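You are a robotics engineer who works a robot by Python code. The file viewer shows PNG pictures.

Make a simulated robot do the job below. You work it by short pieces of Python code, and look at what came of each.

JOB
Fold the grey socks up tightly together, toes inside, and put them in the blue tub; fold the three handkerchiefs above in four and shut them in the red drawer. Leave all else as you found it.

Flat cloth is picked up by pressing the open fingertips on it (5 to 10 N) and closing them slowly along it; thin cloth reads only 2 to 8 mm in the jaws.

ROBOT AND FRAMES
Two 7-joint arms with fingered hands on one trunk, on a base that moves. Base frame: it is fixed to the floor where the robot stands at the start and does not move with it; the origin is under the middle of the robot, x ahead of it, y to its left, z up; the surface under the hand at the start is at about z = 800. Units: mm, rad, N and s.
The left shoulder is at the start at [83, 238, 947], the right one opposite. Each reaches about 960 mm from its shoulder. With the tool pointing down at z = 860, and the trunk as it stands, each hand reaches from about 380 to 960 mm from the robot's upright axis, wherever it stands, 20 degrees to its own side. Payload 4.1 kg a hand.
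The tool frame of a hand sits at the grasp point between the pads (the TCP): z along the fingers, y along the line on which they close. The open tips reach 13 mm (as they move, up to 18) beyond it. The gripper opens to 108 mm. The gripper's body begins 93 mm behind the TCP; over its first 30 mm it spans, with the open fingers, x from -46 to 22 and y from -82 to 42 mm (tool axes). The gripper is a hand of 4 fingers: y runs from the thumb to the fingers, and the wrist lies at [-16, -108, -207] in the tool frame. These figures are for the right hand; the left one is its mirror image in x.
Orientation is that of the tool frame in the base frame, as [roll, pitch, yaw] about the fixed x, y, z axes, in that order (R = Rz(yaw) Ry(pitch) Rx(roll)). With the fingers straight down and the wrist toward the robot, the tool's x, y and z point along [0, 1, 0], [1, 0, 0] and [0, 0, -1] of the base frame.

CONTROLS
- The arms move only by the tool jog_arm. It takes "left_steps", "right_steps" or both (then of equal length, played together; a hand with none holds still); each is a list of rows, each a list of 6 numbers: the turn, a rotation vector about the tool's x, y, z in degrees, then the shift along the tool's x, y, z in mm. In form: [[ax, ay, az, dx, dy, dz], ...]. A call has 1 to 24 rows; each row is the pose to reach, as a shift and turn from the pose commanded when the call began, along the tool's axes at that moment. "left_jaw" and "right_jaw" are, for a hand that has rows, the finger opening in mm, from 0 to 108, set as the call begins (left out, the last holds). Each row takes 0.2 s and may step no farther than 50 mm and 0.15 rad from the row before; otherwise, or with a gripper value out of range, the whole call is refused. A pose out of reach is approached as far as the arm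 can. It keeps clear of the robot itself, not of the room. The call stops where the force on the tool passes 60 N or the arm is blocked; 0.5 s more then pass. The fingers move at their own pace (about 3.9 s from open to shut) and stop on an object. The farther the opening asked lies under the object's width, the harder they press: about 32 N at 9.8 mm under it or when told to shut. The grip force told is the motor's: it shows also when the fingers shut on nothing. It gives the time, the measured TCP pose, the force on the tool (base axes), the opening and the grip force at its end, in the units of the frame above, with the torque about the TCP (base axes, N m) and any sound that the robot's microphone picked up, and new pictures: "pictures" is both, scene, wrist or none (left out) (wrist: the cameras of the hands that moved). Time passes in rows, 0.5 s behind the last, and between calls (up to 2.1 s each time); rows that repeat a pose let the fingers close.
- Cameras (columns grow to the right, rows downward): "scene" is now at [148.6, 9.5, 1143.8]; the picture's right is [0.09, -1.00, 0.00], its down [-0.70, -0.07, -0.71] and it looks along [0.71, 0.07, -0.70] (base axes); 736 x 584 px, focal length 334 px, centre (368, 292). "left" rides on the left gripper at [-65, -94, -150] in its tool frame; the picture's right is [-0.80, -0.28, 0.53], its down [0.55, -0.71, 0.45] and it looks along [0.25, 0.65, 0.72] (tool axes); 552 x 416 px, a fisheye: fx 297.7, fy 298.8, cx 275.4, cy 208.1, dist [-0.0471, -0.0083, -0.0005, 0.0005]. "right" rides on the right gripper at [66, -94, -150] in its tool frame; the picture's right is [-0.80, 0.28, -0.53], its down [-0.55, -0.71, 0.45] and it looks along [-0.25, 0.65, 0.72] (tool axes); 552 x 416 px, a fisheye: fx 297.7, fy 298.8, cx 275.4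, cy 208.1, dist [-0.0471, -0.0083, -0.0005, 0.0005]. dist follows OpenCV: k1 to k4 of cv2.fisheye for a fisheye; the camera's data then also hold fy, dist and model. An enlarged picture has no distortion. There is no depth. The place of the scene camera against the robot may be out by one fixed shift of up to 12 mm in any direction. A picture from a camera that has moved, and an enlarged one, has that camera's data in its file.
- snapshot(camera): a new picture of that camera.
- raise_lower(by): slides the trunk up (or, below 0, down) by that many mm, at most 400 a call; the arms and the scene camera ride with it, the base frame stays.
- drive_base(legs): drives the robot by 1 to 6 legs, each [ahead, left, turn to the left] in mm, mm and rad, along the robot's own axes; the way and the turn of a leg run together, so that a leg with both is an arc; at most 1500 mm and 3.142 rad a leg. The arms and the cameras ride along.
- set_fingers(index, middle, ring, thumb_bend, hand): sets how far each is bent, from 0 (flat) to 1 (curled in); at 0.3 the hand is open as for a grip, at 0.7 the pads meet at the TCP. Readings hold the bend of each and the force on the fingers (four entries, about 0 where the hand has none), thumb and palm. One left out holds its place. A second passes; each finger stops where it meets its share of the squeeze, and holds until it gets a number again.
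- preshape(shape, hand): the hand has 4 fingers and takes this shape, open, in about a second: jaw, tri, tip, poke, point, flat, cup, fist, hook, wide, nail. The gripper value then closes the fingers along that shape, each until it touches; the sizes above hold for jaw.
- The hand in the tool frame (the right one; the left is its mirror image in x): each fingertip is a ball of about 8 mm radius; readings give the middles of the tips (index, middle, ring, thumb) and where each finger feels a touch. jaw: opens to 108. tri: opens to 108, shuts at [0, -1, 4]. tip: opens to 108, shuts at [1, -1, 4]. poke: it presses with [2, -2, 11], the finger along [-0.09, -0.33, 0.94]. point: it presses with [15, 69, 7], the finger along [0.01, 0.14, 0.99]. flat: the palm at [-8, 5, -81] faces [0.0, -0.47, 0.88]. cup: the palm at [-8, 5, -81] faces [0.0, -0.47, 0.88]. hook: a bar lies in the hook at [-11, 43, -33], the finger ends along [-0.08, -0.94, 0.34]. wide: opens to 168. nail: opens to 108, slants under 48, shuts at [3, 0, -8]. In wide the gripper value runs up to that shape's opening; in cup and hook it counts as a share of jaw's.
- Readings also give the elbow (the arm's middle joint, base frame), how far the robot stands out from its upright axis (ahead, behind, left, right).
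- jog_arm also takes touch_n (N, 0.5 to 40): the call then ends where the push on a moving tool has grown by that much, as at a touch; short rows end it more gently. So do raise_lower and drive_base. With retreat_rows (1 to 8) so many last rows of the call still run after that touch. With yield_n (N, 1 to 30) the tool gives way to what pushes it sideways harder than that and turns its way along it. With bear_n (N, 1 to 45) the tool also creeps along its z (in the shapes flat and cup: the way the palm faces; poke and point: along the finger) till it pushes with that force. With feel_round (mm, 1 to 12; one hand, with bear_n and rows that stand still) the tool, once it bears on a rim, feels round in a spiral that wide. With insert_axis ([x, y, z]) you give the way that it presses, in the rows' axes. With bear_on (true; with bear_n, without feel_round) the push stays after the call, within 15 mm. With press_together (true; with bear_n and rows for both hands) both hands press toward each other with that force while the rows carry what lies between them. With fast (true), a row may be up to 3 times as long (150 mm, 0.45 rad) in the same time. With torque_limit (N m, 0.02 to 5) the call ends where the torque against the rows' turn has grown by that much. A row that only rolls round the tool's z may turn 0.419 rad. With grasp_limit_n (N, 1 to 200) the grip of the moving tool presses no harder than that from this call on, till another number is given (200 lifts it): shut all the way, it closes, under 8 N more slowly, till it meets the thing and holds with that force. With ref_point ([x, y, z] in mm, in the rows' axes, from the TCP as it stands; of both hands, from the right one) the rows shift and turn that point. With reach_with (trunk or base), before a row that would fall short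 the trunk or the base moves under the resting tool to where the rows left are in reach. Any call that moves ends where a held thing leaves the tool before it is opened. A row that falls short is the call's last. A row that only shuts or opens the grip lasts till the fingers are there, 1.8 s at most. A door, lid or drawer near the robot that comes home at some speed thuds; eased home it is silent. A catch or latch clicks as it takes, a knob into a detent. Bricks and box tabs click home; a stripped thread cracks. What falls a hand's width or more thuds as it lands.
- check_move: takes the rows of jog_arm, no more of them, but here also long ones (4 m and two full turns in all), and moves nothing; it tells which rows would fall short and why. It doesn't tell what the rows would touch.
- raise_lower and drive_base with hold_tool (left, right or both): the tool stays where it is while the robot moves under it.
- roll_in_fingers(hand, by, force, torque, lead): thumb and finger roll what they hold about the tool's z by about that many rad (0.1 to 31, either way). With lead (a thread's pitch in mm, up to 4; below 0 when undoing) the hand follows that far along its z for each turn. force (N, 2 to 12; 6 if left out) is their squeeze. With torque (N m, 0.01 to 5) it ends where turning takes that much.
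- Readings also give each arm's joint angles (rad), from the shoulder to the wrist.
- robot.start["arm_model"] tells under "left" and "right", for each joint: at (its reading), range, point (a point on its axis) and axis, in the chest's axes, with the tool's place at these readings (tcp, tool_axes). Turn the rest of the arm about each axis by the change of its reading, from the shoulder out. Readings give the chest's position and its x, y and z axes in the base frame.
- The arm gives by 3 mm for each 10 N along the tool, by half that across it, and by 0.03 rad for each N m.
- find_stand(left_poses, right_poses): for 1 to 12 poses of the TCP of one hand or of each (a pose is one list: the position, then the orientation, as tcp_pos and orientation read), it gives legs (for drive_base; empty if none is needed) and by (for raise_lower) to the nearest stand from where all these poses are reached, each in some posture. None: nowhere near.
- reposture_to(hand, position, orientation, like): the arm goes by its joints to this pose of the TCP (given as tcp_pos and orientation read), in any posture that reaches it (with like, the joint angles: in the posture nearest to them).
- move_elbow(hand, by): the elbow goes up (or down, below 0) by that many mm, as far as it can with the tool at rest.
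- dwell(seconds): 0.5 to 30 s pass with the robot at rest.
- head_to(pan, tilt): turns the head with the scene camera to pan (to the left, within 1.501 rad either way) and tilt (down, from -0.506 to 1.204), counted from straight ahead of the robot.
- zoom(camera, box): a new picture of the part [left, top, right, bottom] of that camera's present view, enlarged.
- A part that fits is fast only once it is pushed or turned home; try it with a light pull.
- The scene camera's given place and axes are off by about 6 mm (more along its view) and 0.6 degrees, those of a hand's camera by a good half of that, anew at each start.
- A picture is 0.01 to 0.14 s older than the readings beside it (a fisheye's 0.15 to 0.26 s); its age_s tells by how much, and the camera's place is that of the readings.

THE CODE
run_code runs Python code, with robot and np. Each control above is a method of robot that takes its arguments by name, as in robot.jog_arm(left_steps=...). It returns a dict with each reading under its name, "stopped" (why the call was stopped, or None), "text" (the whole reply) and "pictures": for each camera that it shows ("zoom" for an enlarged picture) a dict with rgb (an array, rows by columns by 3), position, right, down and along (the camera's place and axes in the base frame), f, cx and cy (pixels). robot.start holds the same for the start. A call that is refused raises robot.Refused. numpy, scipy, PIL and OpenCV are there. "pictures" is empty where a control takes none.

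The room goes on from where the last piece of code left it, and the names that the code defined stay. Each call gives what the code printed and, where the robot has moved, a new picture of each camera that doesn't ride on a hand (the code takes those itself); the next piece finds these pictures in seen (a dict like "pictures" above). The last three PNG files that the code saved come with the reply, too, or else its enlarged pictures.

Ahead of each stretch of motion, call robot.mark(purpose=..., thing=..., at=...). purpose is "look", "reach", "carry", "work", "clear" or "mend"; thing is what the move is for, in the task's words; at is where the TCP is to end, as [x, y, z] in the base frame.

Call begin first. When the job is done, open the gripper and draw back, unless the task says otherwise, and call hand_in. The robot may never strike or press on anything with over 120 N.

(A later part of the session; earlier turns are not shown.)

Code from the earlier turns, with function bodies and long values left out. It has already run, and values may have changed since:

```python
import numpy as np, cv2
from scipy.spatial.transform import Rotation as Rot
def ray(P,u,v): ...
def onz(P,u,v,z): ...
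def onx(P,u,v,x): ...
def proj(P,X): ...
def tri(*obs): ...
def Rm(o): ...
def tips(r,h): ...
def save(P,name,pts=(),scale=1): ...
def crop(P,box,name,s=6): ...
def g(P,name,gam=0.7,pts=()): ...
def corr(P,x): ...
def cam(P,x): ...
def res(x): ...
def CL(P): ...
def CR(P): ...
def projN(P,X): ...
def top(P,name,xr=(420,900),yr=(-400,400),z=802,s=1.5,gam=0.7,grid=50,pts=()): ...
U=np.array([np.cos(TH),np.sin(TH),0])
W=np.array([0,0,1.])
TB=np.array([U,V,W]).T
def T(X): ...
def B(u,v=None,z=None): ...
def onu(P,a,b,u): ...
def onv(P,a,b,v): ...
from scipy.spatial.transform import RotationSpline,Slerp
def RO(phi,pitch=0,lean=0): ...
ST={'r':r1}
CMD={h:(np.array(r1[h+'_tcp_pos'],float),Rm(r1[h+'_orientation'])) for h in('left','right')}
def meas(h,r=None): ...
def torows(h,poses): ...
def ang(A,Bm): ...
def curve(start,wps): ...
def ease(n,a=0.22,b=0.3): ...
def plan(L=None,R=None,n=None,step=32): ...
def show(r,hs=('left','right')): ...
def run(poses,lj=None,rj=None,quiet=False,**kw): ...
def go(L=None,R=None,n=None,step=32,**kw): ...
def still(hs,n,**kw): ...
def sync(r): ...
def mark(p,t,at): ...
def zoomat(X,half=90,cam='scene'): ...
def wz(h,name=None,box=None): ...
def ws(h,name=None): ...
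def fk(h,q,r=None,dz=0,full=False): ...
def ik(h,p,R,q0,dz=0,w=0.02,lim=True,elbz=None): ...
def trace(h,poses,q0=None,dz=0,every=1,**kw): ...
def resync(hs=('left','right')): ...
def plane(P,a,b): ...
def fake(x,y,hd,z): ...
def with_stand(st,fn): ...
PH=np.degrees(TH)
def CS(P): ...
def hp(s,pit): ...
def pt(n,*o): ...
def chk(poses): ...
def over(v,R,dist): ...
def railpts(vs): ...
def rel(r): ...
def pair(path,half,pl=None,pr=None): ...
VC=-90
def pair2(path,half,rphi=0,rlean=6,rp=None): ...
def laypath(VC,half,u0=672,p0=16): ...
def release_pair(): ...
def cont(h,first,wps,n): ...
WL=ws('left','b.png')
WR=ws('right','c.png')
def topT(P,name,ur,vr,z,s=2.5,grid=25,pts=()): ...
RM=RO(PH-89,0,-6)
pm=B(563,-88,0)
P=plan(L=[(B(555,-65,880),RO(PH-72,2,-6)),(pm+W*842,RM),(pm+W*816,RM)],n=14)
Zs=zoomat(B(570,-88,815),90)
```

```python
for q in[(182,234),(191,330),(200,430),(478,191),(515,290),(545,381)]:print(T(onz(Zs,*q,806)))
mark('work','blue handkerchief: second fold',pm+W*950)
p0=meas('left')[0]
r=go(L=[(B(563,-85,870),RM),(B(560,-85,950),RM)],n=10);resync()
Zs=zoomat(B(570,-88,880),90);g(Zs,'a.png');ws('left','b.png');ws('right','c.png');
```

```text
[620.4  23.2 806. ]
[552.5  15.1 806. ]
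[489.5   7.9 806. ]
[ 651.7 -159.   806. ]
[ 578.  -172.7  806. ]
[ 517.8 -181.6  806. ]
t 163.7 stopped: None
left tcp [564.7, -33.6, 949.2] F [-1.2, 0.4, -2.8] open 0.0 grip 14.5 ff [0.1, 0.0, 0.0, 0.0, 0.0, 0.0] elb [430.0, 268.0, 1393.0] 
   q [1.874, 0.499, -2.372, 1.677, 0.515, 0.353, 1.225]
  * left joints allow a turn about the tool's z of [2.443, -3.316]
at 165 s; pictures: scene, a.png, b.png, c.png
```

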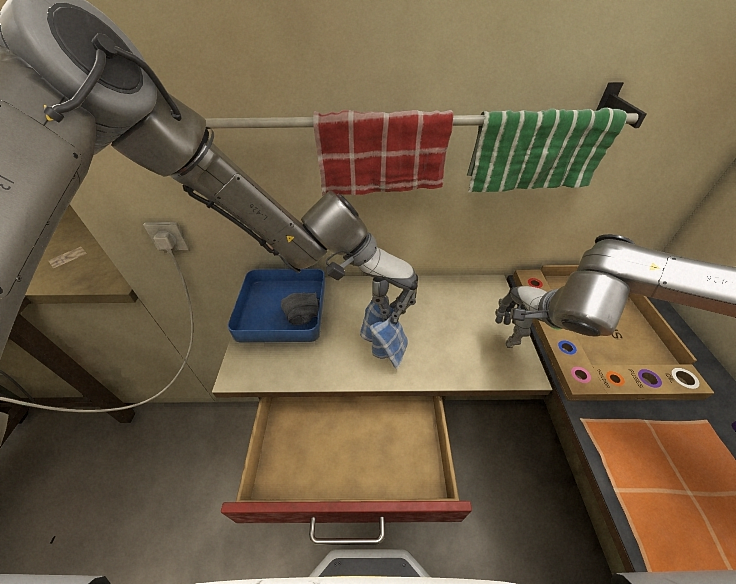

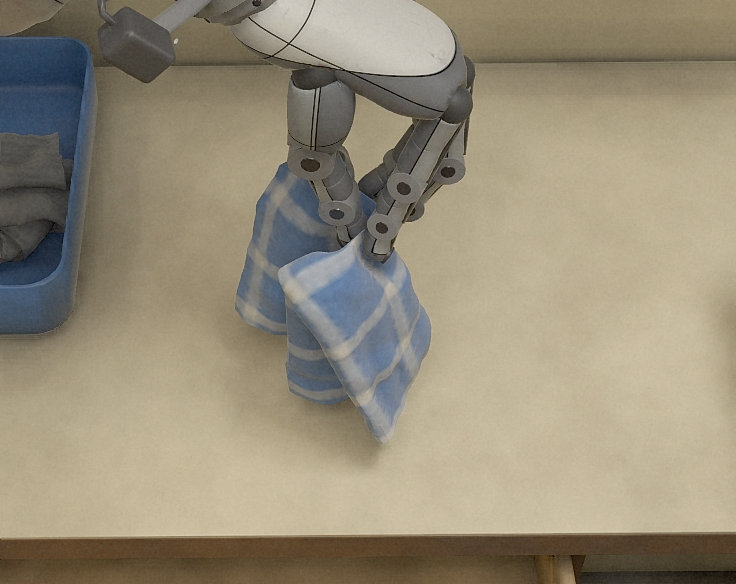

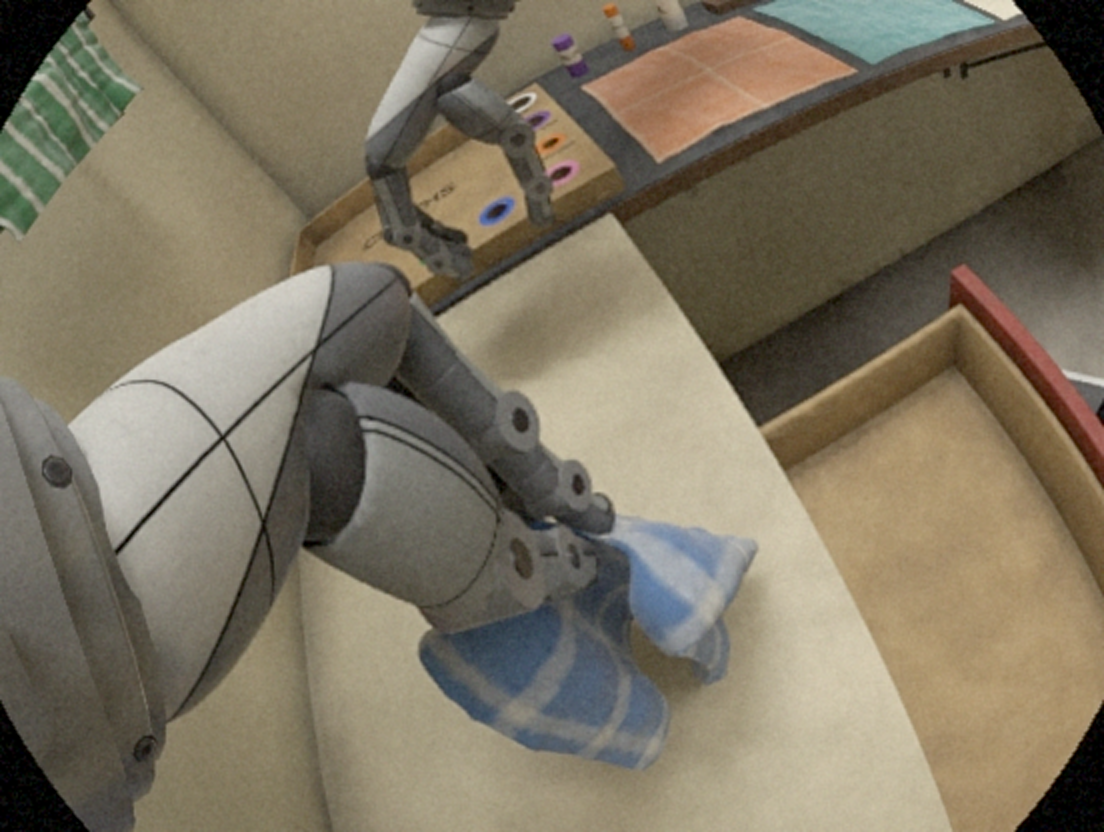

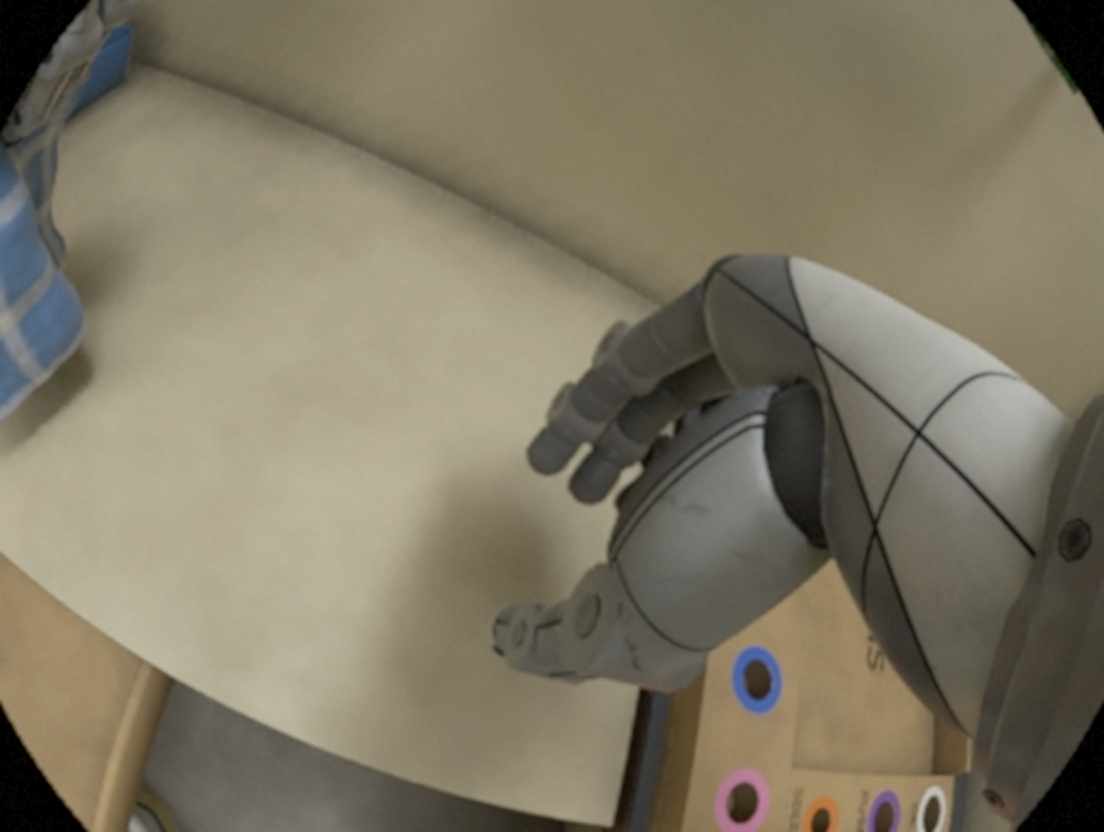

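```python
ZL=wz('left','a.png',box=[190,230,400,400]);ZR=wz('right','b.png',box=[0,30,150,230]);Z2=zoomat(B(565,-80,890),50);g(Z2,'c.png')
```

```text
at 165 s; pictures: a.png, b.png, c.png
```

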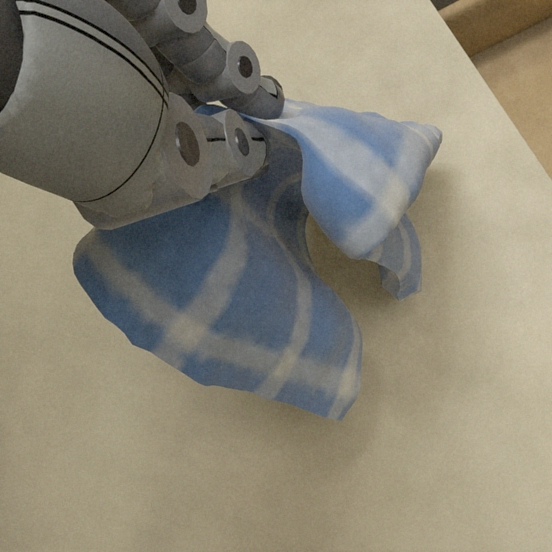

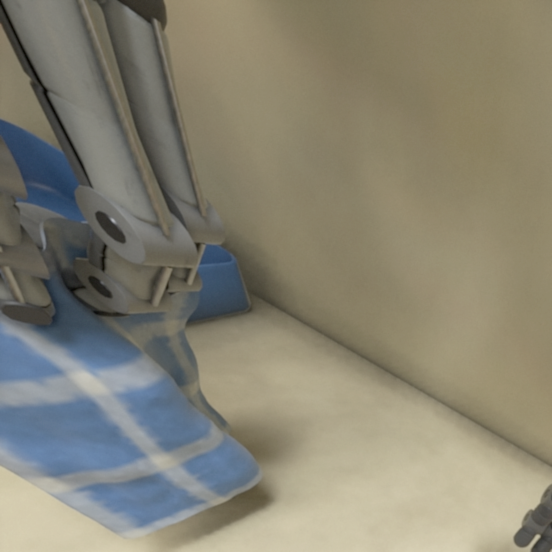

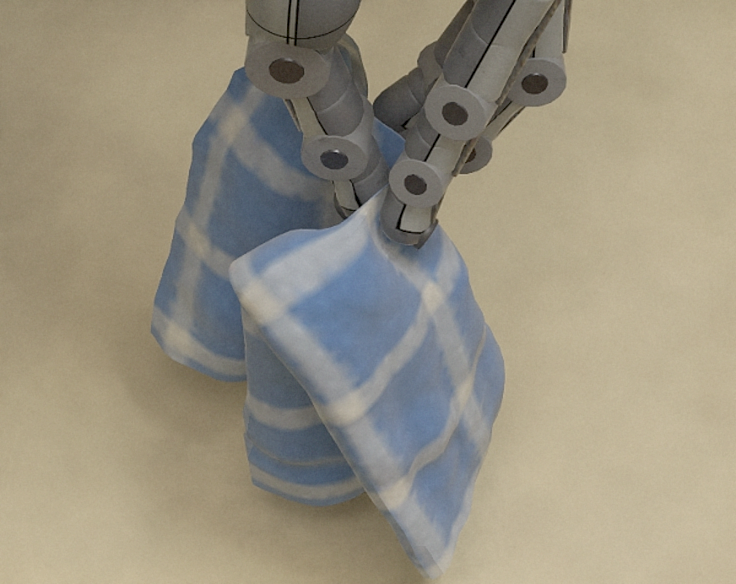

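```python
def RD(p): return RO(PH-90,p,-4)
UD=368
P=plan(L=[(B(470,60,955),RD(0)),(B(385,225,915),RD(-4)),(B(UD,262,850),RD(-8)),(B(UD,258,800),RD(-12))],n=17)
q=trace('left',P['left'],every=4)
P2=cont('left',P['left'],[(B(UD,215,786),RD(-16)),(B(UD,160,772),RD(-22)),(B(UD,110,738),RD(-25)),(B(UD,75,714),RD(-25))],14)[17:]
trace('left',P2,q0=q,every=4)
chk({'left':P['left']+P2})
```

```text
[559 -26 951]  1.87  0.52 -2.37  1.70  0.50  0.34  1.21 err 0 0 elb [ 431  274 1394] wr [ 584   86 1155]
[485  71 955]  1.84  0.83 -2.39  2.03  0.36  0.19  1.08 err 0 0 elb [ 388  384 1407] wr [ 506  182 1160]
[405 191 943]  1.78  1.16 -2.52  2.15 -0.13  0.23  1.24 err 0 0 elb [ 305  488 1400] wr [ 426  296 1151]
[347 287 879]  1.58  1.35 -2.52  2.08 -0.51  0.27  1.34 err 0 0 elb [ 246  541 1358] wr [ 370  375 1095]
[343 290 800]  1.44  1.17 -2.52  1.98 -0.51  0.11  1.36 err 0 0 elb [ 296  518 1307] wr [ 368  356 1023]
[343 285 798]  1.44  1.15 -2.52  1.98 -0.55  0.10  1.42 err 0 0 elb [ 302  513 1306] wr [ 368  349 1022]
[349 222 780]  1.57  0.79 -2.52  1.89 -1.47  0.08  2.69 err 0 0 elb [ 397  406 1307] wr [ 376  261 1009]
[355 160 751]  1.15  0.82 -1.83  1.84 -1.90  0.74  2.95 err 0 0 elb [ 359  441 1181] wr [384 176 982]
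[359 112 716]  1.01  0.69 -1.68  1.73 -1.98  0.86  2.95 err 0 0 elb [ 355  410 1117] wr [389 126 948]
[360 108 714]  1.00  0.68 -1.67  1.72 -1.99  0.87  2.95 err 0 0 elb [ 355  407 1114] wr [389 122 946]
reach ok
at 165 s; pictures: scene
```

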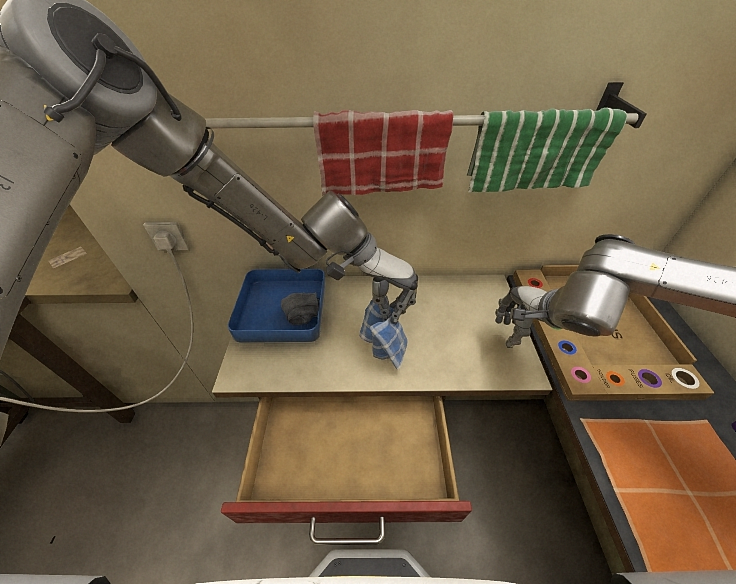

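```python
for pits in[(3,8,10,8,6,4,2,0,0,0),(3,8,10,8,4,0,-6,-12,-10,0)]:
    pts_=[(470,60,955),(385,225,915),(UD,262,850),(UD,258,800),(UD,215,788),(UD,160,774),(UD,110,740),(UD,75,716),(UD,-40,712),(UD,-150,712)]
    Pq=plan(L=[(B(*a),RD(p)) for a,p in zip(pts_,pits)],n=40)
    print(pits);trace('left',Pq['left'],every=4);chk(Pq)
```

```text
(3, 8, 10, 8, 6, 4, 2, 0, 0, 0)
[562 -30 950]  1.87  0.51 -2.37  1.68  0.51  0.35  1.22 err 0 0 elb [ 432  269 1393] wr [ 588   82 1154]
[523  19 954]  1.84  0.68 -2.35  1.87  0.44  0.25  1.14 err 0 0 elb [ 413  334 1398] wr [ 546  134 1157]
[462 104 955]  1.79  0.96 -2.39  2.10  0.31  0.19  1.01 err 0 0 elb [ 361  431 1397] wr [ 481  225 1154]
[398 201 940]  1.72  1.25 -2.52  2.19  0.16  0.28  0.86 err 0 0 elb [ 281  512 1386] wr [ 417  332 1133]
[351 279 893]  1.50  1.43 -2.49  2.10  0.03  0.43  0.72 err 0 0 elb [ 216  559 1347] wr [ 369  420 1079]
[344 281 795]  1.19  1.30 -2.31  1.97  0.15  0.34  0.53 err 0 0 elb [ 238  555 1268] wr [362 416 985]
[354 172 762]  1.11  1.06 -2.17  2.03  0.20  0.00  0.62 err 0 0 elb [ 295  513 1207] wr [373 294 961]
[362  78 714]  1.05  0.79 -2.09  1.93  0.24 -0.20  0.69 err 0 0 elb [ 342  443 1140] wr [383 188 919]
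[372 -26 712]  1.08  0.55 -2.04  1.86  0.32 -0.32  0.76 err 0 0 elb [ 378  364 1111] wr [392  84 917]
[378 -96 712]  1.11  0.39 -2.02  1.77  0.39 -0.36  0.80 err 0 0 elb [ 396  301 1100] wr [399  14 917]
[ 380 -116  712]  1.12  0.34 -2.01  1.73  0.41 -0.37  0.80 err 0 0 elb [ 399  283 1098] wr [401  -5 917]
reach ok
(3, 8, 10, 8, 4, 0, -6, -12, -10, 0)
[562 -30 950]  1.87  0.51 -2.37  1.68  0.51  0.35  1.22 err 0 0 elb [ 432  269 1393] wr [ 588   82 1154]
[523  19 954]  1.84  0.68 -2.35  1.87  0.44  0.25  1.14 err 0 0 elb [ 413  334 1398] wr [ 546  134 1157]
[462 104 955]  1.79  0.96 -2.39  2.10  0.31  0.19  1.01 err 0 0 elb [ 361  431 1397] wr [ 481  225 1154]
[398 201 940]  1.72  1.25 -2.52  2.19  0.16  0.28  0.86 err 0 0 elb [ 281  512 1386] wr [ 417  332 1133]
[351 279 893]  1.50  1.43 -2.49  2.10  0.03  0.43  0.72 err 0 0 elb [ 216  559 1347] wr [ 369  420 1079]
[344 281 795]  1.19  1.30 -2.31  1.97  0.15  0.33  0.54 err 0 0 elb [ 239  555 1269] wr [362 414 986]
[354 172 762]  1.19  1.02 -2.24  2.07  0.20 -0.10  0.68 err 0 0 elb [ 317  497 1220] wr [375 274 971]
[362  78 714]  1.23  0.65 -2.24  1.97  0.35 -0.37  0.80 err 0 0 elb [ 391  389 1173] wr [387 144 937]
[372 -26 712]  1.23  0.44 -2.15  1.87  0.43 -0.41  0.86 err 0 0 elb [ 413  314 1147] wr [396  51 932]
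[378 -96 712]  1.16  0.35 -2.06  1.76  0.40 -0.37  0.86 err 0 0 elb [ 407  286 1114] wr [400   6 922]
[ 380 -116  712]  1.13  0.33 -2.03  1.73  0.38 -0.35  0.85 err 0 0 elb [ 402  280 1103] wr [401  -5 917]
reach ok
at 165 s; pictures: scene
```

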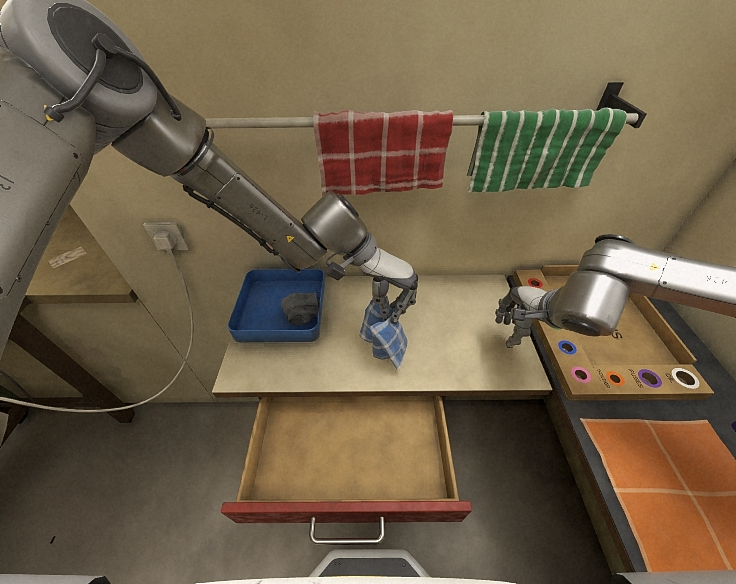

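```python
P=plan(L=[(B(470,60,955),RD(3)),(B(385,225,915),RD(8)),(B(UD,262,850),RD(10)),(B(UD,256,800),RD(8))],n=17)
mark('carry','blue handkerchief into the red drawer',B(UD,70,716))
r=run(P);resync()
if r['stopped'] is None and np.linalg.norm(CMD['left'][0]-P['left'][-1][0])<5:
    Zs=zoomat(B(UD,230,740),90);g(Zs,'a.png')
    P=plan(L=[(B(UD,215,786),RD(4)),(B(UD,160,772),RD(0)),(B(UD,110,740),RD(-6)),(B(UD,70,716),RD(-12))],n=15)
    r=run(P);resync()
    Zs=zoomat(B(UD,120,700),70);g(Zs,'b.png');ws('left','c.png')
```

```text
t 168.9 stopped: None
left tcp [341.2, 288.7, 799.1] F [-0.5, 2.2, -1.8] open 0.0 grip 14.5 ff [0.0, 0.0, 0.1, 0.0, 0.1, 0.1] elb [212.0, 569.0, 1258.0] 
   q [1.068, 1.344, -2.152, 1.913, -0.096, 0.403, 0.742]
  * left joints allow a turn about the tool's z of [4.189, -2.618]
t 172.9 stopped: None
left tcp [360.1, 102.7, 716.8] F [0.0, 3.4, 0.0] open 0.0 grip 14.4 ff [0.0, 0.0, 0.0, 0.0, 0.0, 0.0] elb [397.0, 388.0, 1199.0] 
   q [1.295, 0.656, -2.365, 1.937, 0.096, -0.272, 1.077]
  * left joints allow a turn about the tool's z of [3.142, -2.443]
at 173 s; pictures: scene, a.png, b.png, c.png
```

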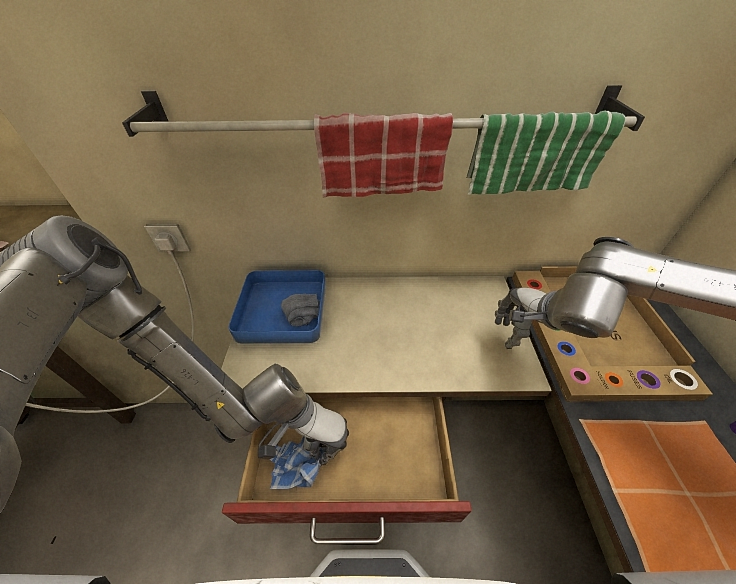

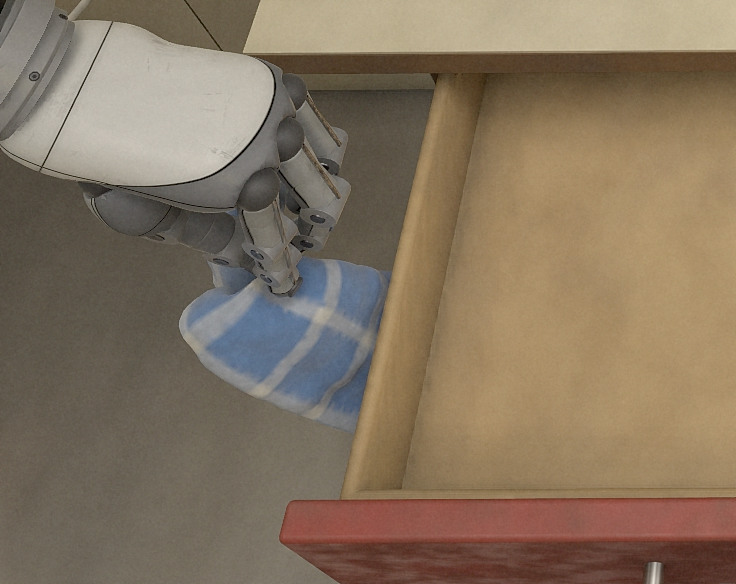

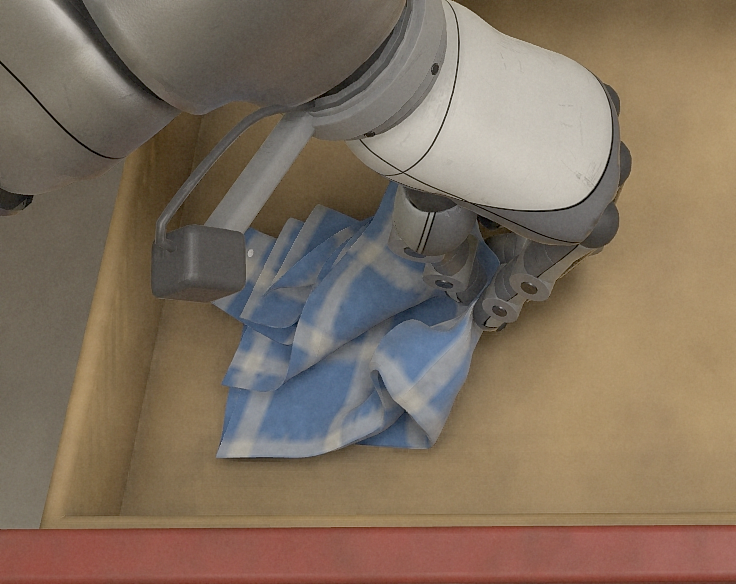

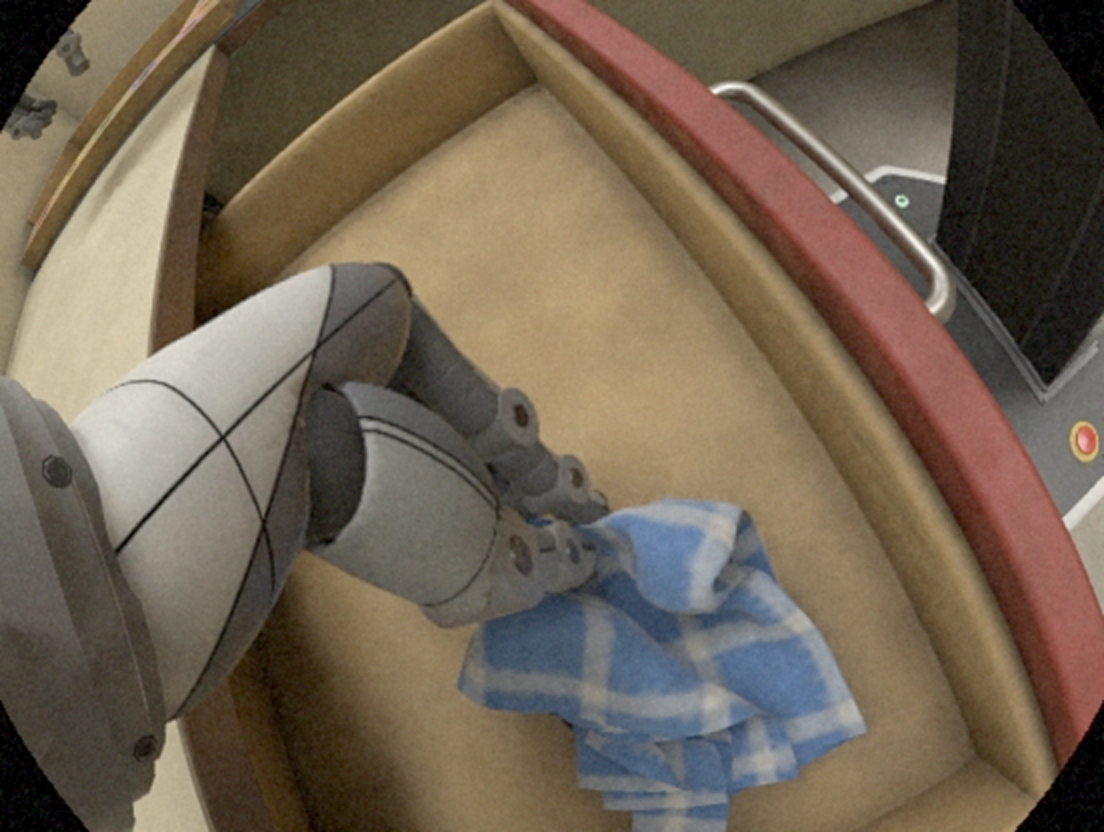

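```python
P=plan(L=[(B(372,80,800),RD(-5)),(B(400,70,925),RD(0)),(B(520,10,1020),RD(0)),(B(585,-20,1045),RD(0))],n=20)
trace('left',P['left'],every=5)
mark('mend','blue handkerchief: lift it out to spread it again',B(585,-20,1045))
if chk(P): r=run(P);resync()
Z2=zoomat(B(580,-20,985),65);g(Z2,'a.png');ZL=wz('left','b.png',box=[170,220,410,410]);WR=ws('right','c.png')
```

```text
[360 105 723]  1.29  0.68 -2.35  1.94  0.08 -0.26  1.07 err 0 0 elb [ 395  394 1202] wr [385 173 945]
[368 113 843]  1.45  0.93 -2.33  2.17  0.04 -0.14  1.06 err 0 0 elb [ 365  453 1290] wr [ 390  213 1053]
[419  97 959]  1.80  0.97 -2.40  2.21  0.16  0.06  1.15 err 0 0 elb [ 359  432 1405] wr [ 439  207 1164]
[ 534   51 1028]  2.00  0.77 -2.43  1.88  0.31  0.39  1.29 err 0 0 elb [ 383  347 1461] wr [ 554  162 1233]
[ 584   33 1045]  2.02  0.67 -2.44  1.68  0.35  0.54  1.33 err 0 0 elb [ 397  310 1462] wr [ 605  144 1250]
reach ok
t 177.4 stopped: None
left tcp [586.3, 34.3, 1044.8] F [-1.6, 1.1, -0.6] open 0.0 grip 14.2 ff [0.1, 0.0, 0.0, 0.1, 0.0, 0.0] elb [395.0, 321.0, 1456.0] 
   q [1.997, 0.689, -2.4, 1.667, 0.248, 0.539, 1.417]
  * left joints allow a turn about the tool's z of [5.236, -3.665]
at 178 s; pictures: scene, a.png, b.png, c.png
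```

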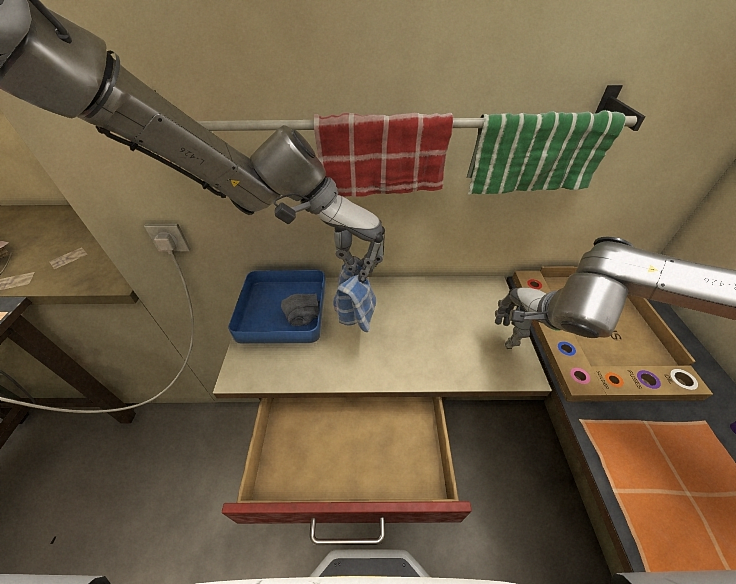

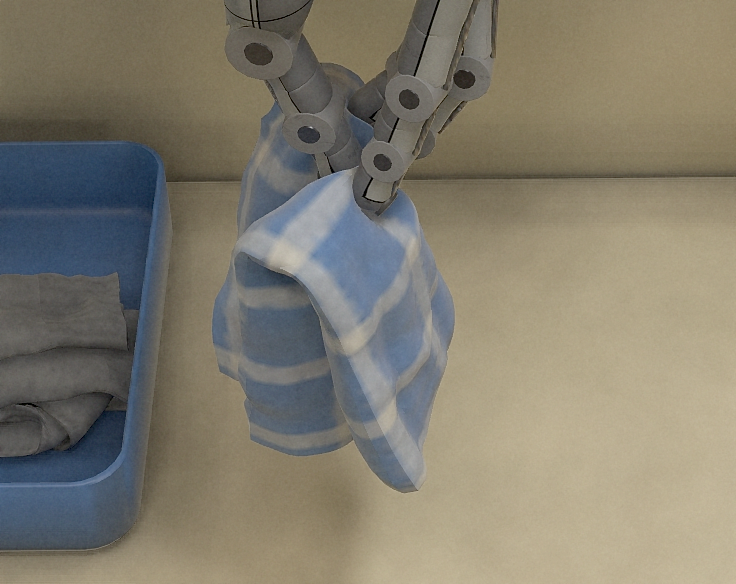

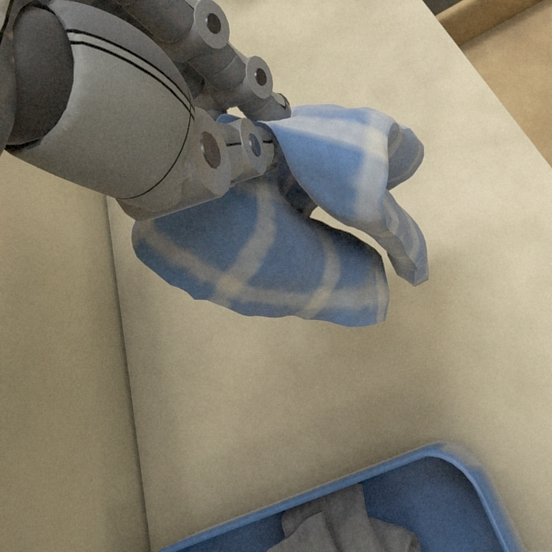

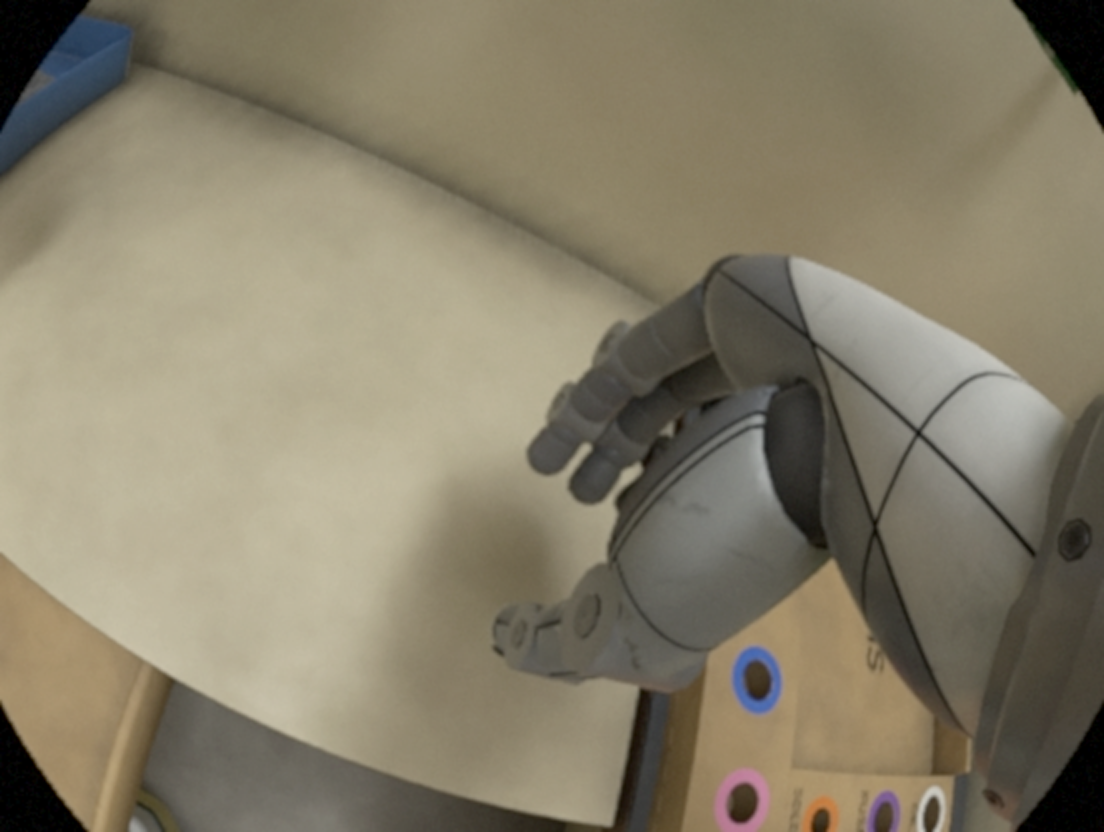

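```python
pt('NR',(Z2,418,490),(ZL,423,155));pt('NL',(Z2,251,441),(ZL,428,280));pt('wing',(Z2,238,245),(ZL,357,228));pt('wing2',(Z2,285,262),(ZL,380,180))
pt('farL',(Z2,217,371),(ZL,385,321))
print([T(t) for t in tips(r,'left')])
Zc=zoomat(B(560,-20,960),35);g(Zc,'a.png');ZLc=wz('left','b.png',box=[300,250,400,360])
```

```text
NR [538.6 -31.7 919.1] [6.0, 6.0]
NL [565.2  27.1 919.5] [1.2, 1.2]
wing [ 565.9   23.1 1024.9] [0.1, 0.1]
wing2 [ 553.2    9.7 1026.8] [3.5, 3.5]
farL [589.   38.7 933.6] [0.6, 0.6]
[array([ 574.3,  -21.5, 1041.7]), array([ 596. ,  -19.4, 1040.3]), array([ 613.5,  -18.9, 1042.9]), array([ 586.1,  -11. , 1041.9])]
at 178 s; pictures: a.png, b.png
```

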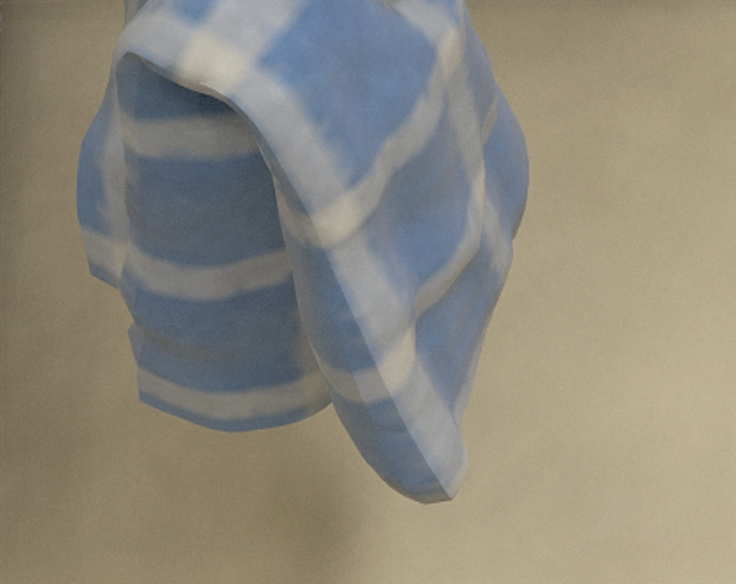

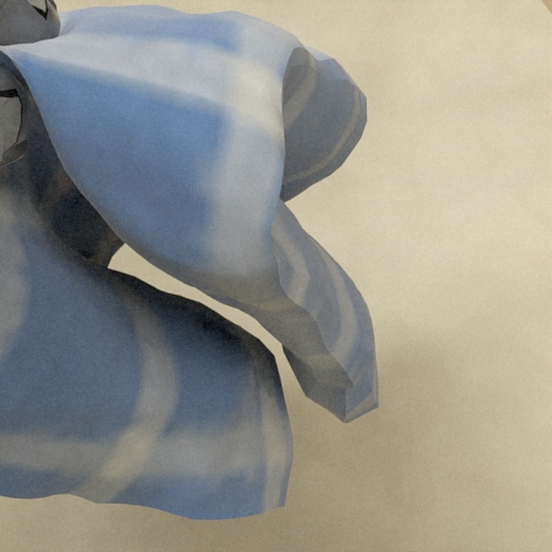

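```python
for q in[(310,48),(325,55),(345,72)]: pt('NR?',(Zc,452,500),(ZLc,*q))
for q in[(378,407),(347,422)]: pt('NL?',(Zc,140,400),(ZLc,*q))
print('hem R from left cam',[T(onz(ZLc,*q,922)) for q in[(325,55),(350,78),(367,110),(355,150),(320,182),(285,200)]])
print('hem R from head',[T(onz(Zc,*q,922)) for q in[(452,500),(420,502),(380,470),(340,412),(466,465)]])
print('hem L from left cam',[T(onz(ZLc,*q,920)) for q in[(378,407),(372,300),(345,250),(290,205)]])
print('hem L from head',[T(onz(Zc,*q,920)) for q in[(140,400),(230,432),(330,405)]])
pt('crease mid',(Zc,325,240),(ZLc,297,50))
```

```text
NR? [535.5 -38.5 932.5] [4.2, 4.2]
NR? [534.3 -37.1 932.3] [2.4, 2.4]
NR? [533.7 -34.8 930.4] [0.4, 0.4]
NL? [563.5  27.9 924.7] [0.7, 0.7]
NL? [571.2  27.7 915.8] [0.6, 0.6]
hem R from left cam [array([535.5, -43.8, 922. ]), array([533.3, -35.9, 922. ]), array([533.8, -27.4, 922. ]), array([540.8, -20.5, 922. ]), array([551.4, -17.6, 922. ]), array([560.5, -17.6, 922. ])]
hem R from head [array([540.3, -35.1, 922. ]), array([539.9, -28.8, 922. ]), array([547.8, -20.9, 922. ]), array([562.5, -12.8, 922. ]), array([548.9, -37.9, 922. ])]
hem L from left cam [array([563.7,  27.8, 920. ]), array([554.1,   9. , 920. ]), array([554. ,  -2.6, 920. ]), array([560.2, -16.7, 920. ])]
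hem L from head [array([567.6,  27.8, 920. ]), array([559.2,   9.3, 920. ]), array([565.9, -10.6, 920. ])]
crease mid [ 538.4  -13.  1001.9] [0.3, 0.3]
at 178 s; pictures: none, as the robot has not moved
```

```python
def frame(xT,zT):
    x=np.array(xT,float);x/=np.linalg.norm(x);z=np.array(zT,float);z-=x*(x@z);z/=np.linalg.norm(z)
    return TB@np.array([x,np.cross(z,x),z]).T
RG=frame([0.05,0.29,0.955],[0.87,0.48,-0.19]);pG=B(544.5,-22,951)
pre=pG-70*RG[:,2]
# start from the mirrored curtain posture and work backwards
qc,e,a,pts=ik('right',B(600,-130,1130),RO(PH,10,6),[1.37,0.92,-1.51,2.19,0.45,-1.33,1.83]);print(qc.round(2).tolist(),e,a,pts[3])
old=CMD['right'];CMD['right']=(B(600,-130,1130),RO(PH,10,6))
Pb=plan(R=[(pG,RG),(pre,RG)],n=16)['right'];CMD['right']=old
qpre=trace('right',Pb,q0=qc,every=3)
q0=np.array(ST['r']['right_joint angles']);print(q0.round(2).tolist())
for t in np.linspace(0,1,9):
    p,R,pts=fk('right',q0+(qpre-q0)*t,full=True);print(T(p),T(pts[3]),T(pts[5]))
```

```text
[1.47, 1.06, -1.43, 2.34, 0.72, -1.36, 1.79] 0.0013103148794328086 0.00028091192339932245 [ 428.6 -464.1 1330.1]
[ 609  -67 1120]  1.42  1.04 -1.44  2.35  0.62 -1.37  1.86 err 0 0 elb [ 432 -462 1313] wr [ 465 -123 1295]
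[ 605  -15 1045]  1.07  0.81 -1.50  2.25 -0.09 -1.51  2.36 err 0 0 elb [ 432 -429 1164] wr [ 414  -93 1155]
[592  16 988]  0.83  0.59 -1.55  1.99 -0.57 -1.61  2.77 err 0 0 elb [ 396 -381 1054] wr [ 371  -48 1033]
[570  27 958]  0.63  0.43 -1.47  1.80 -0.86 -1.63  2.95 err 0 0 elb [ 340 -348  982] wr [340 -15 967]
[537  25 952]  0.49  0.38 -1.40  1.79 -1.02 -1.61  2.94 err 0 0 elb [ 292 -342  946] wr [305  -9 951]
[487 -11 964]  0.42  0.46 -1.45  1.95 -1.10 -1.68  2.89 err 0 0 elb [ 267 -377  943] wr [256 -45 963]
[0.8, 1.31, -1.05, 2.01, -2.37, 0.96, -1.9]
[ 547.9 -324.   907.2] [ 252.2 -607.1 1223.5] [ 436.2 -352.4 1110.9]
[ 517.5 -181.5  911.8] [ 265.4 -591.8 1183.7] [ 419.4 -317.  1075.5]
[497.8 -87.7 958.2] [ 273.7 -573.1 1143.8] [ 399.5 -281.3 1045.6]
[ 497.   -45.1 1003.5] [ 277.2 -551.1 1104.4] [ 377.4 -245.7 1020.9]
[ 504.9  -32.5 1022.4] [ 276.  -526.1 1066.4] [ 353.9 -210.1 1000.9]
[ 508.8  -27.9 1017.5] [ 270.4 -498.1 1030.5] [ 329.2 -174.6  985.5]
[ 506.2  -25.4 1003.6] [ 260.8 -467.4  997.6] [ 303.7 -139.1  974.1]
[499.5 -32.3 987.2] [ 247.5 -434.4  968.2] [ 277.5 -103.6  966.8]
[484.3 -55.2 964.2] [ 231.2 -399.4  942.9] [250.6 -68.1 963.5]
at 178 s; pictures: none, as the robot has not moved
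```

```python
RG=frame([0.25,0.38,0.89],[0.78,0.46,-0.42]);pG=B(545,-22,952);pre=pG-60*RG[:,2]
print(TB.T@RG)
Rmid=Slerp([0,1],Rot.from_matrix([RO(PH,10,6),RG]))(0.6).as_matrix();pmid=B(510,-185,975)
qm,e,a,pts=ik('right',pmid,Rmid,[0.8,0.9,-1.5,2.1,-0.3,-1.3,2.3]);print(qm.round(2).tolist(),e,a,T(pts[3]))
for t in np.linspace(0,1,9):
    p,R,pts=fk('right',q0+(qm-q0)*t,full=True);print(T(p),T(R[:,2]).round(2).tolist(),T(pts[3]),T(pts[5]))
old=CMD['right'];CMD['right']=(pmid,Rmid)
Pb=plan(R=[(pre,RG),(pG,RG)],n=12)['right'];CMD['right']=old
trace('right',Pb,q0=qm,every=3)
```

```text
[[ 0.3  0.6  0.8]
 [ 0.4 -0.8  0.5]
 [ 0.9  0.2 -0.4]]
[0.62, 1.03, -1.45, 2.4, -0.47, -1.46, 2.47] 0.0015592932143881648 0.0001901290552346246 [ 258.1 -562.1 1101.8]
[ 547.9 -324.   907.2] [0.01, 0.11, -0.99] [ 252.2 -607.1 1223.5] [ 436.2 -352.4 1110.9]
[ 502.4 -195.5  932.6] [-0.06, 0.73, -0.68] [ 255.7 -602.8 1208.2] [ 410.2 -327.6 1102.5]
[ 476.3 -115.4  997.3] [0.08, 0.99, -0.1] [ 258.3 -598.1 1192.9] [ 386.6 -306.5 1098.5]
[ 478.5  -87.  1059.1] [0.45, 0.84, 0.32] [ 260.2 -593.  1177.5] [ 366.3 -288.8 1097.5]
[ 497.   -92.4 1088.7] [0.83, 0.48, 0.29] [ 261.3 -587.5 1162.1] [ 349.7 -274.2 1097.4]
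[ 514.4 -110.2 1083.6] [0.97, 0.22, -0.09] [ 261.6 -581.7 1146.8] [ 336.5 -261.8 1096.8]
[ 522.3 -129.5 1056.8] [0.84, 0.18, -0.51] [ 261.2 -575.5 1131.6] [ 325.7 -250.9 1094.4]
[ 521.3 -152.1 1019.4] [0.63, 0.32, -0.71] [ 260.  -569.  1116.6] [ 316.2 -240.9 1089.2]
[ 510. -185.  975.] [0.55, 0.44, -0.72] [ 258.1 -562.1 1101.8] [ 306.4 -231.1 1081. ]
[ 521 -129  975]  0.61  0.99 -1.45  2.39 -0.51 -1.50  2.49 err 0 0 elb [ 309 -527 1088] wr [ 320 -192 1076]
[505 -69 977]  0.54  0.70 -1.45  2.28 -0.70 -1.70  2.61 err 0 0 elb [ 307 -448 1006] wr [ 287 -117 1047]
[501 -17 977]  0.52  0.50 -1.45  2.14 -0.79 -1.79  2.68 err 0 0 elb [ 306 -380  968] wr [ 276  -54 1030]
[526  19 963]  0.56  0.41 -1.43  2.00 -0.76 -1.75  2.72 err 0 0 elb [ 317 -346  964] wr [ 300  -17 1015]
[545  28 952]  0.58  0.40 -1.42  1.93 -0.73 -1.70  2.75 err 0 0 elb [ 323 -340  966] wr [ 319   -8 1004]
at 178 s; pictures: none, as the robot has not moved
```

```python
def repo(h,p,R,q):
    r=robot.reposture_to(hand=h,position=[float(x) for x in p],orientation=[float(x) for x in Rot.from_matrix(R).as_euler('xyz')],like=[float(x) for x in q]);sync(r);show(r,[h]);return r
mark('mend','blue handkerchief: reach for the corner of its fold',pG)
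r=repo('right',pmid,Rmid,qm)
P=plan(R=[(pre,RG),(pG-28*RG[:,2],RG)],n=10)
if chk(P): r=run(P,rj=34);resync()
Zc=zoomat(B(560,-20,960),45);g(Zc,'a.png');ZLc=wz('left','b.png',box=[280,230,420,370]);ZRc=wz('right','c.png')
```

```text
t 183.1 stopped: None
right tcp [524.9, -137.7, 974.3] F [-0.6, -1.2, 3.6] open 42.8 grip 0.1 ff [0.0, 0.0, 0.0, 0.1, 0.0, 0.1] elb [304.0, -536.0, 1101.0] 
   q [0.611, 1.031, -1.445, 2.402, -0.476, -1.461, 2.463]
reach ok
t 186.4 stopped: None
right tcp [524.4, 12.8, 964.7] F [-1.1, -0.5, 1.7] open 34.0 grip 0.1 ff [0.1, 0.1, 0.0, 0.0, 0.0, 0.0] elb [249.0, -340.0, 925.0] 
   q [0.365, 0.351, -1.239, 2.0, -0.897, -1.58, 2.545]
  * right joints allow a turn about the tool's z of [1.222, -3.84]
at 187 s; pictures: scene, a.png, b.png, c.png
```

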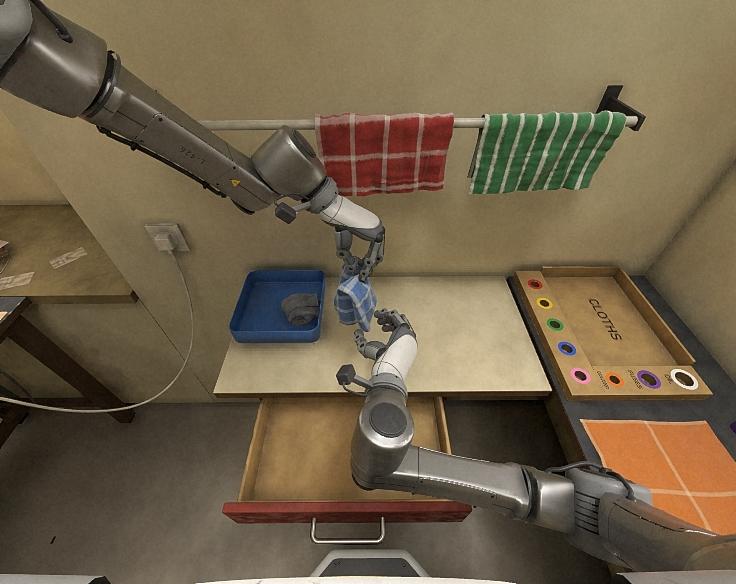

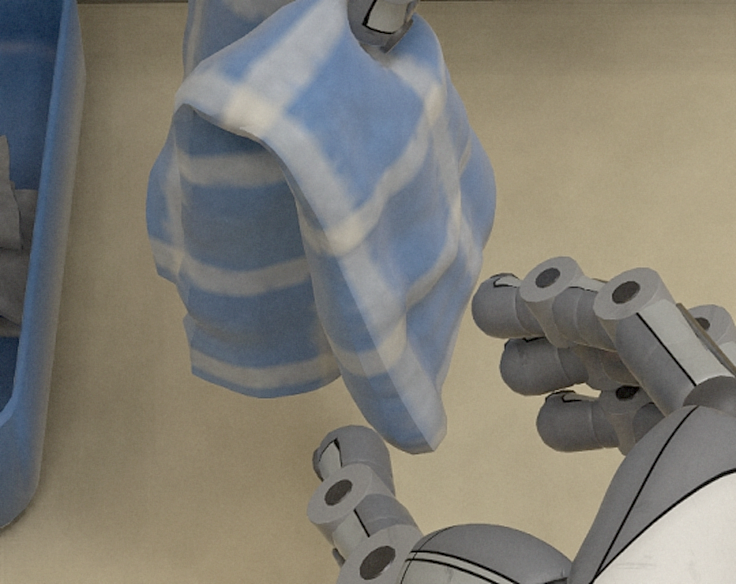

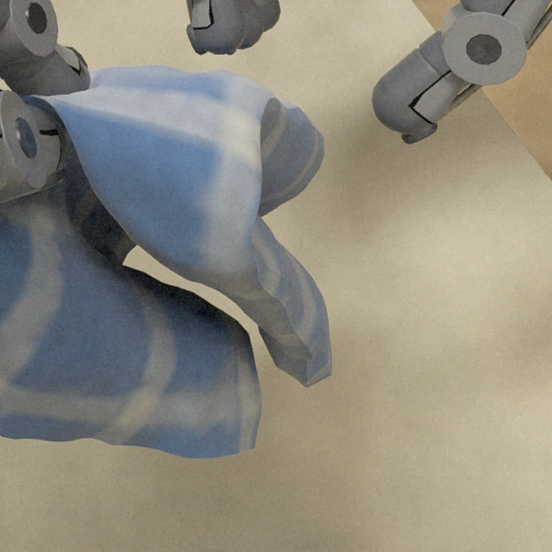

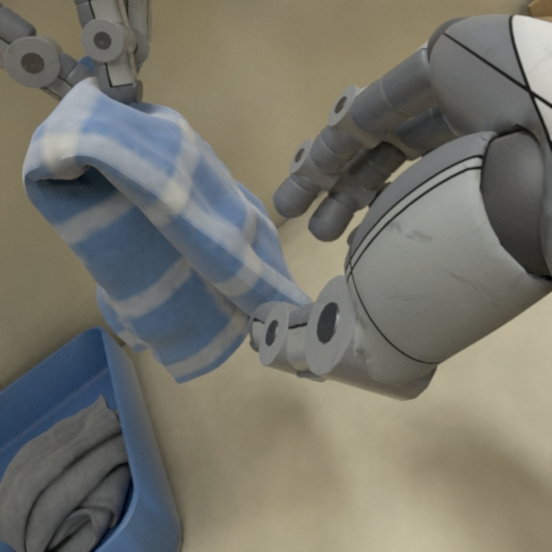

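```python
r=go(R=[(pG,RG)],n=4);resync()
r=still(['right'],7,rj=0,grasp_limit_n=20)
Zc=zoomat(B(560,-20,960),45);g(Zc,'a.png');ZLc=wz('left','b.png',box=[280,230,420,370]);ZRc=wz('right','c.png')
```

```text
t 187.9 stopped: None
right tcp [544.6, 28.2, 952.6] F [-2.8, -2.8, 3.5] open 34.0 grip 0.1 ff [0.0, 0.0, 0.0, 0.0, 0.0, 0.1] elb [260.1, -327.0, 928.0] 
   q [0.398, 0.323, -1.23, 1.911, -0.874, -1.545, 2.587]
  * right joints allow a turn about the tool's z of [1.047, -4.014]
t 191.6 stopped: None
right tcp [544.5, 28.0, 952.6] F [-2.7, -3.1, 3.9] open 0.0 grip 19.9 ff [0.0, 0.1, 0.1, 0.0, 0.0, 0.1] elb [260.0, -328.0, 928.0] 
   q [0.396, 0.323, -1.23, 1.911, -0.874, -1.545, 2.585]
  * left_mean force [-0.53, 1.64, -2.53]
  * right_mean force [-2.65, -2.89, 3.62]
  * right joints allow a turn about the tool's z of [1.047, -4.014]
at 192 s; pictures: scene, a.png, b.png, c.png
```

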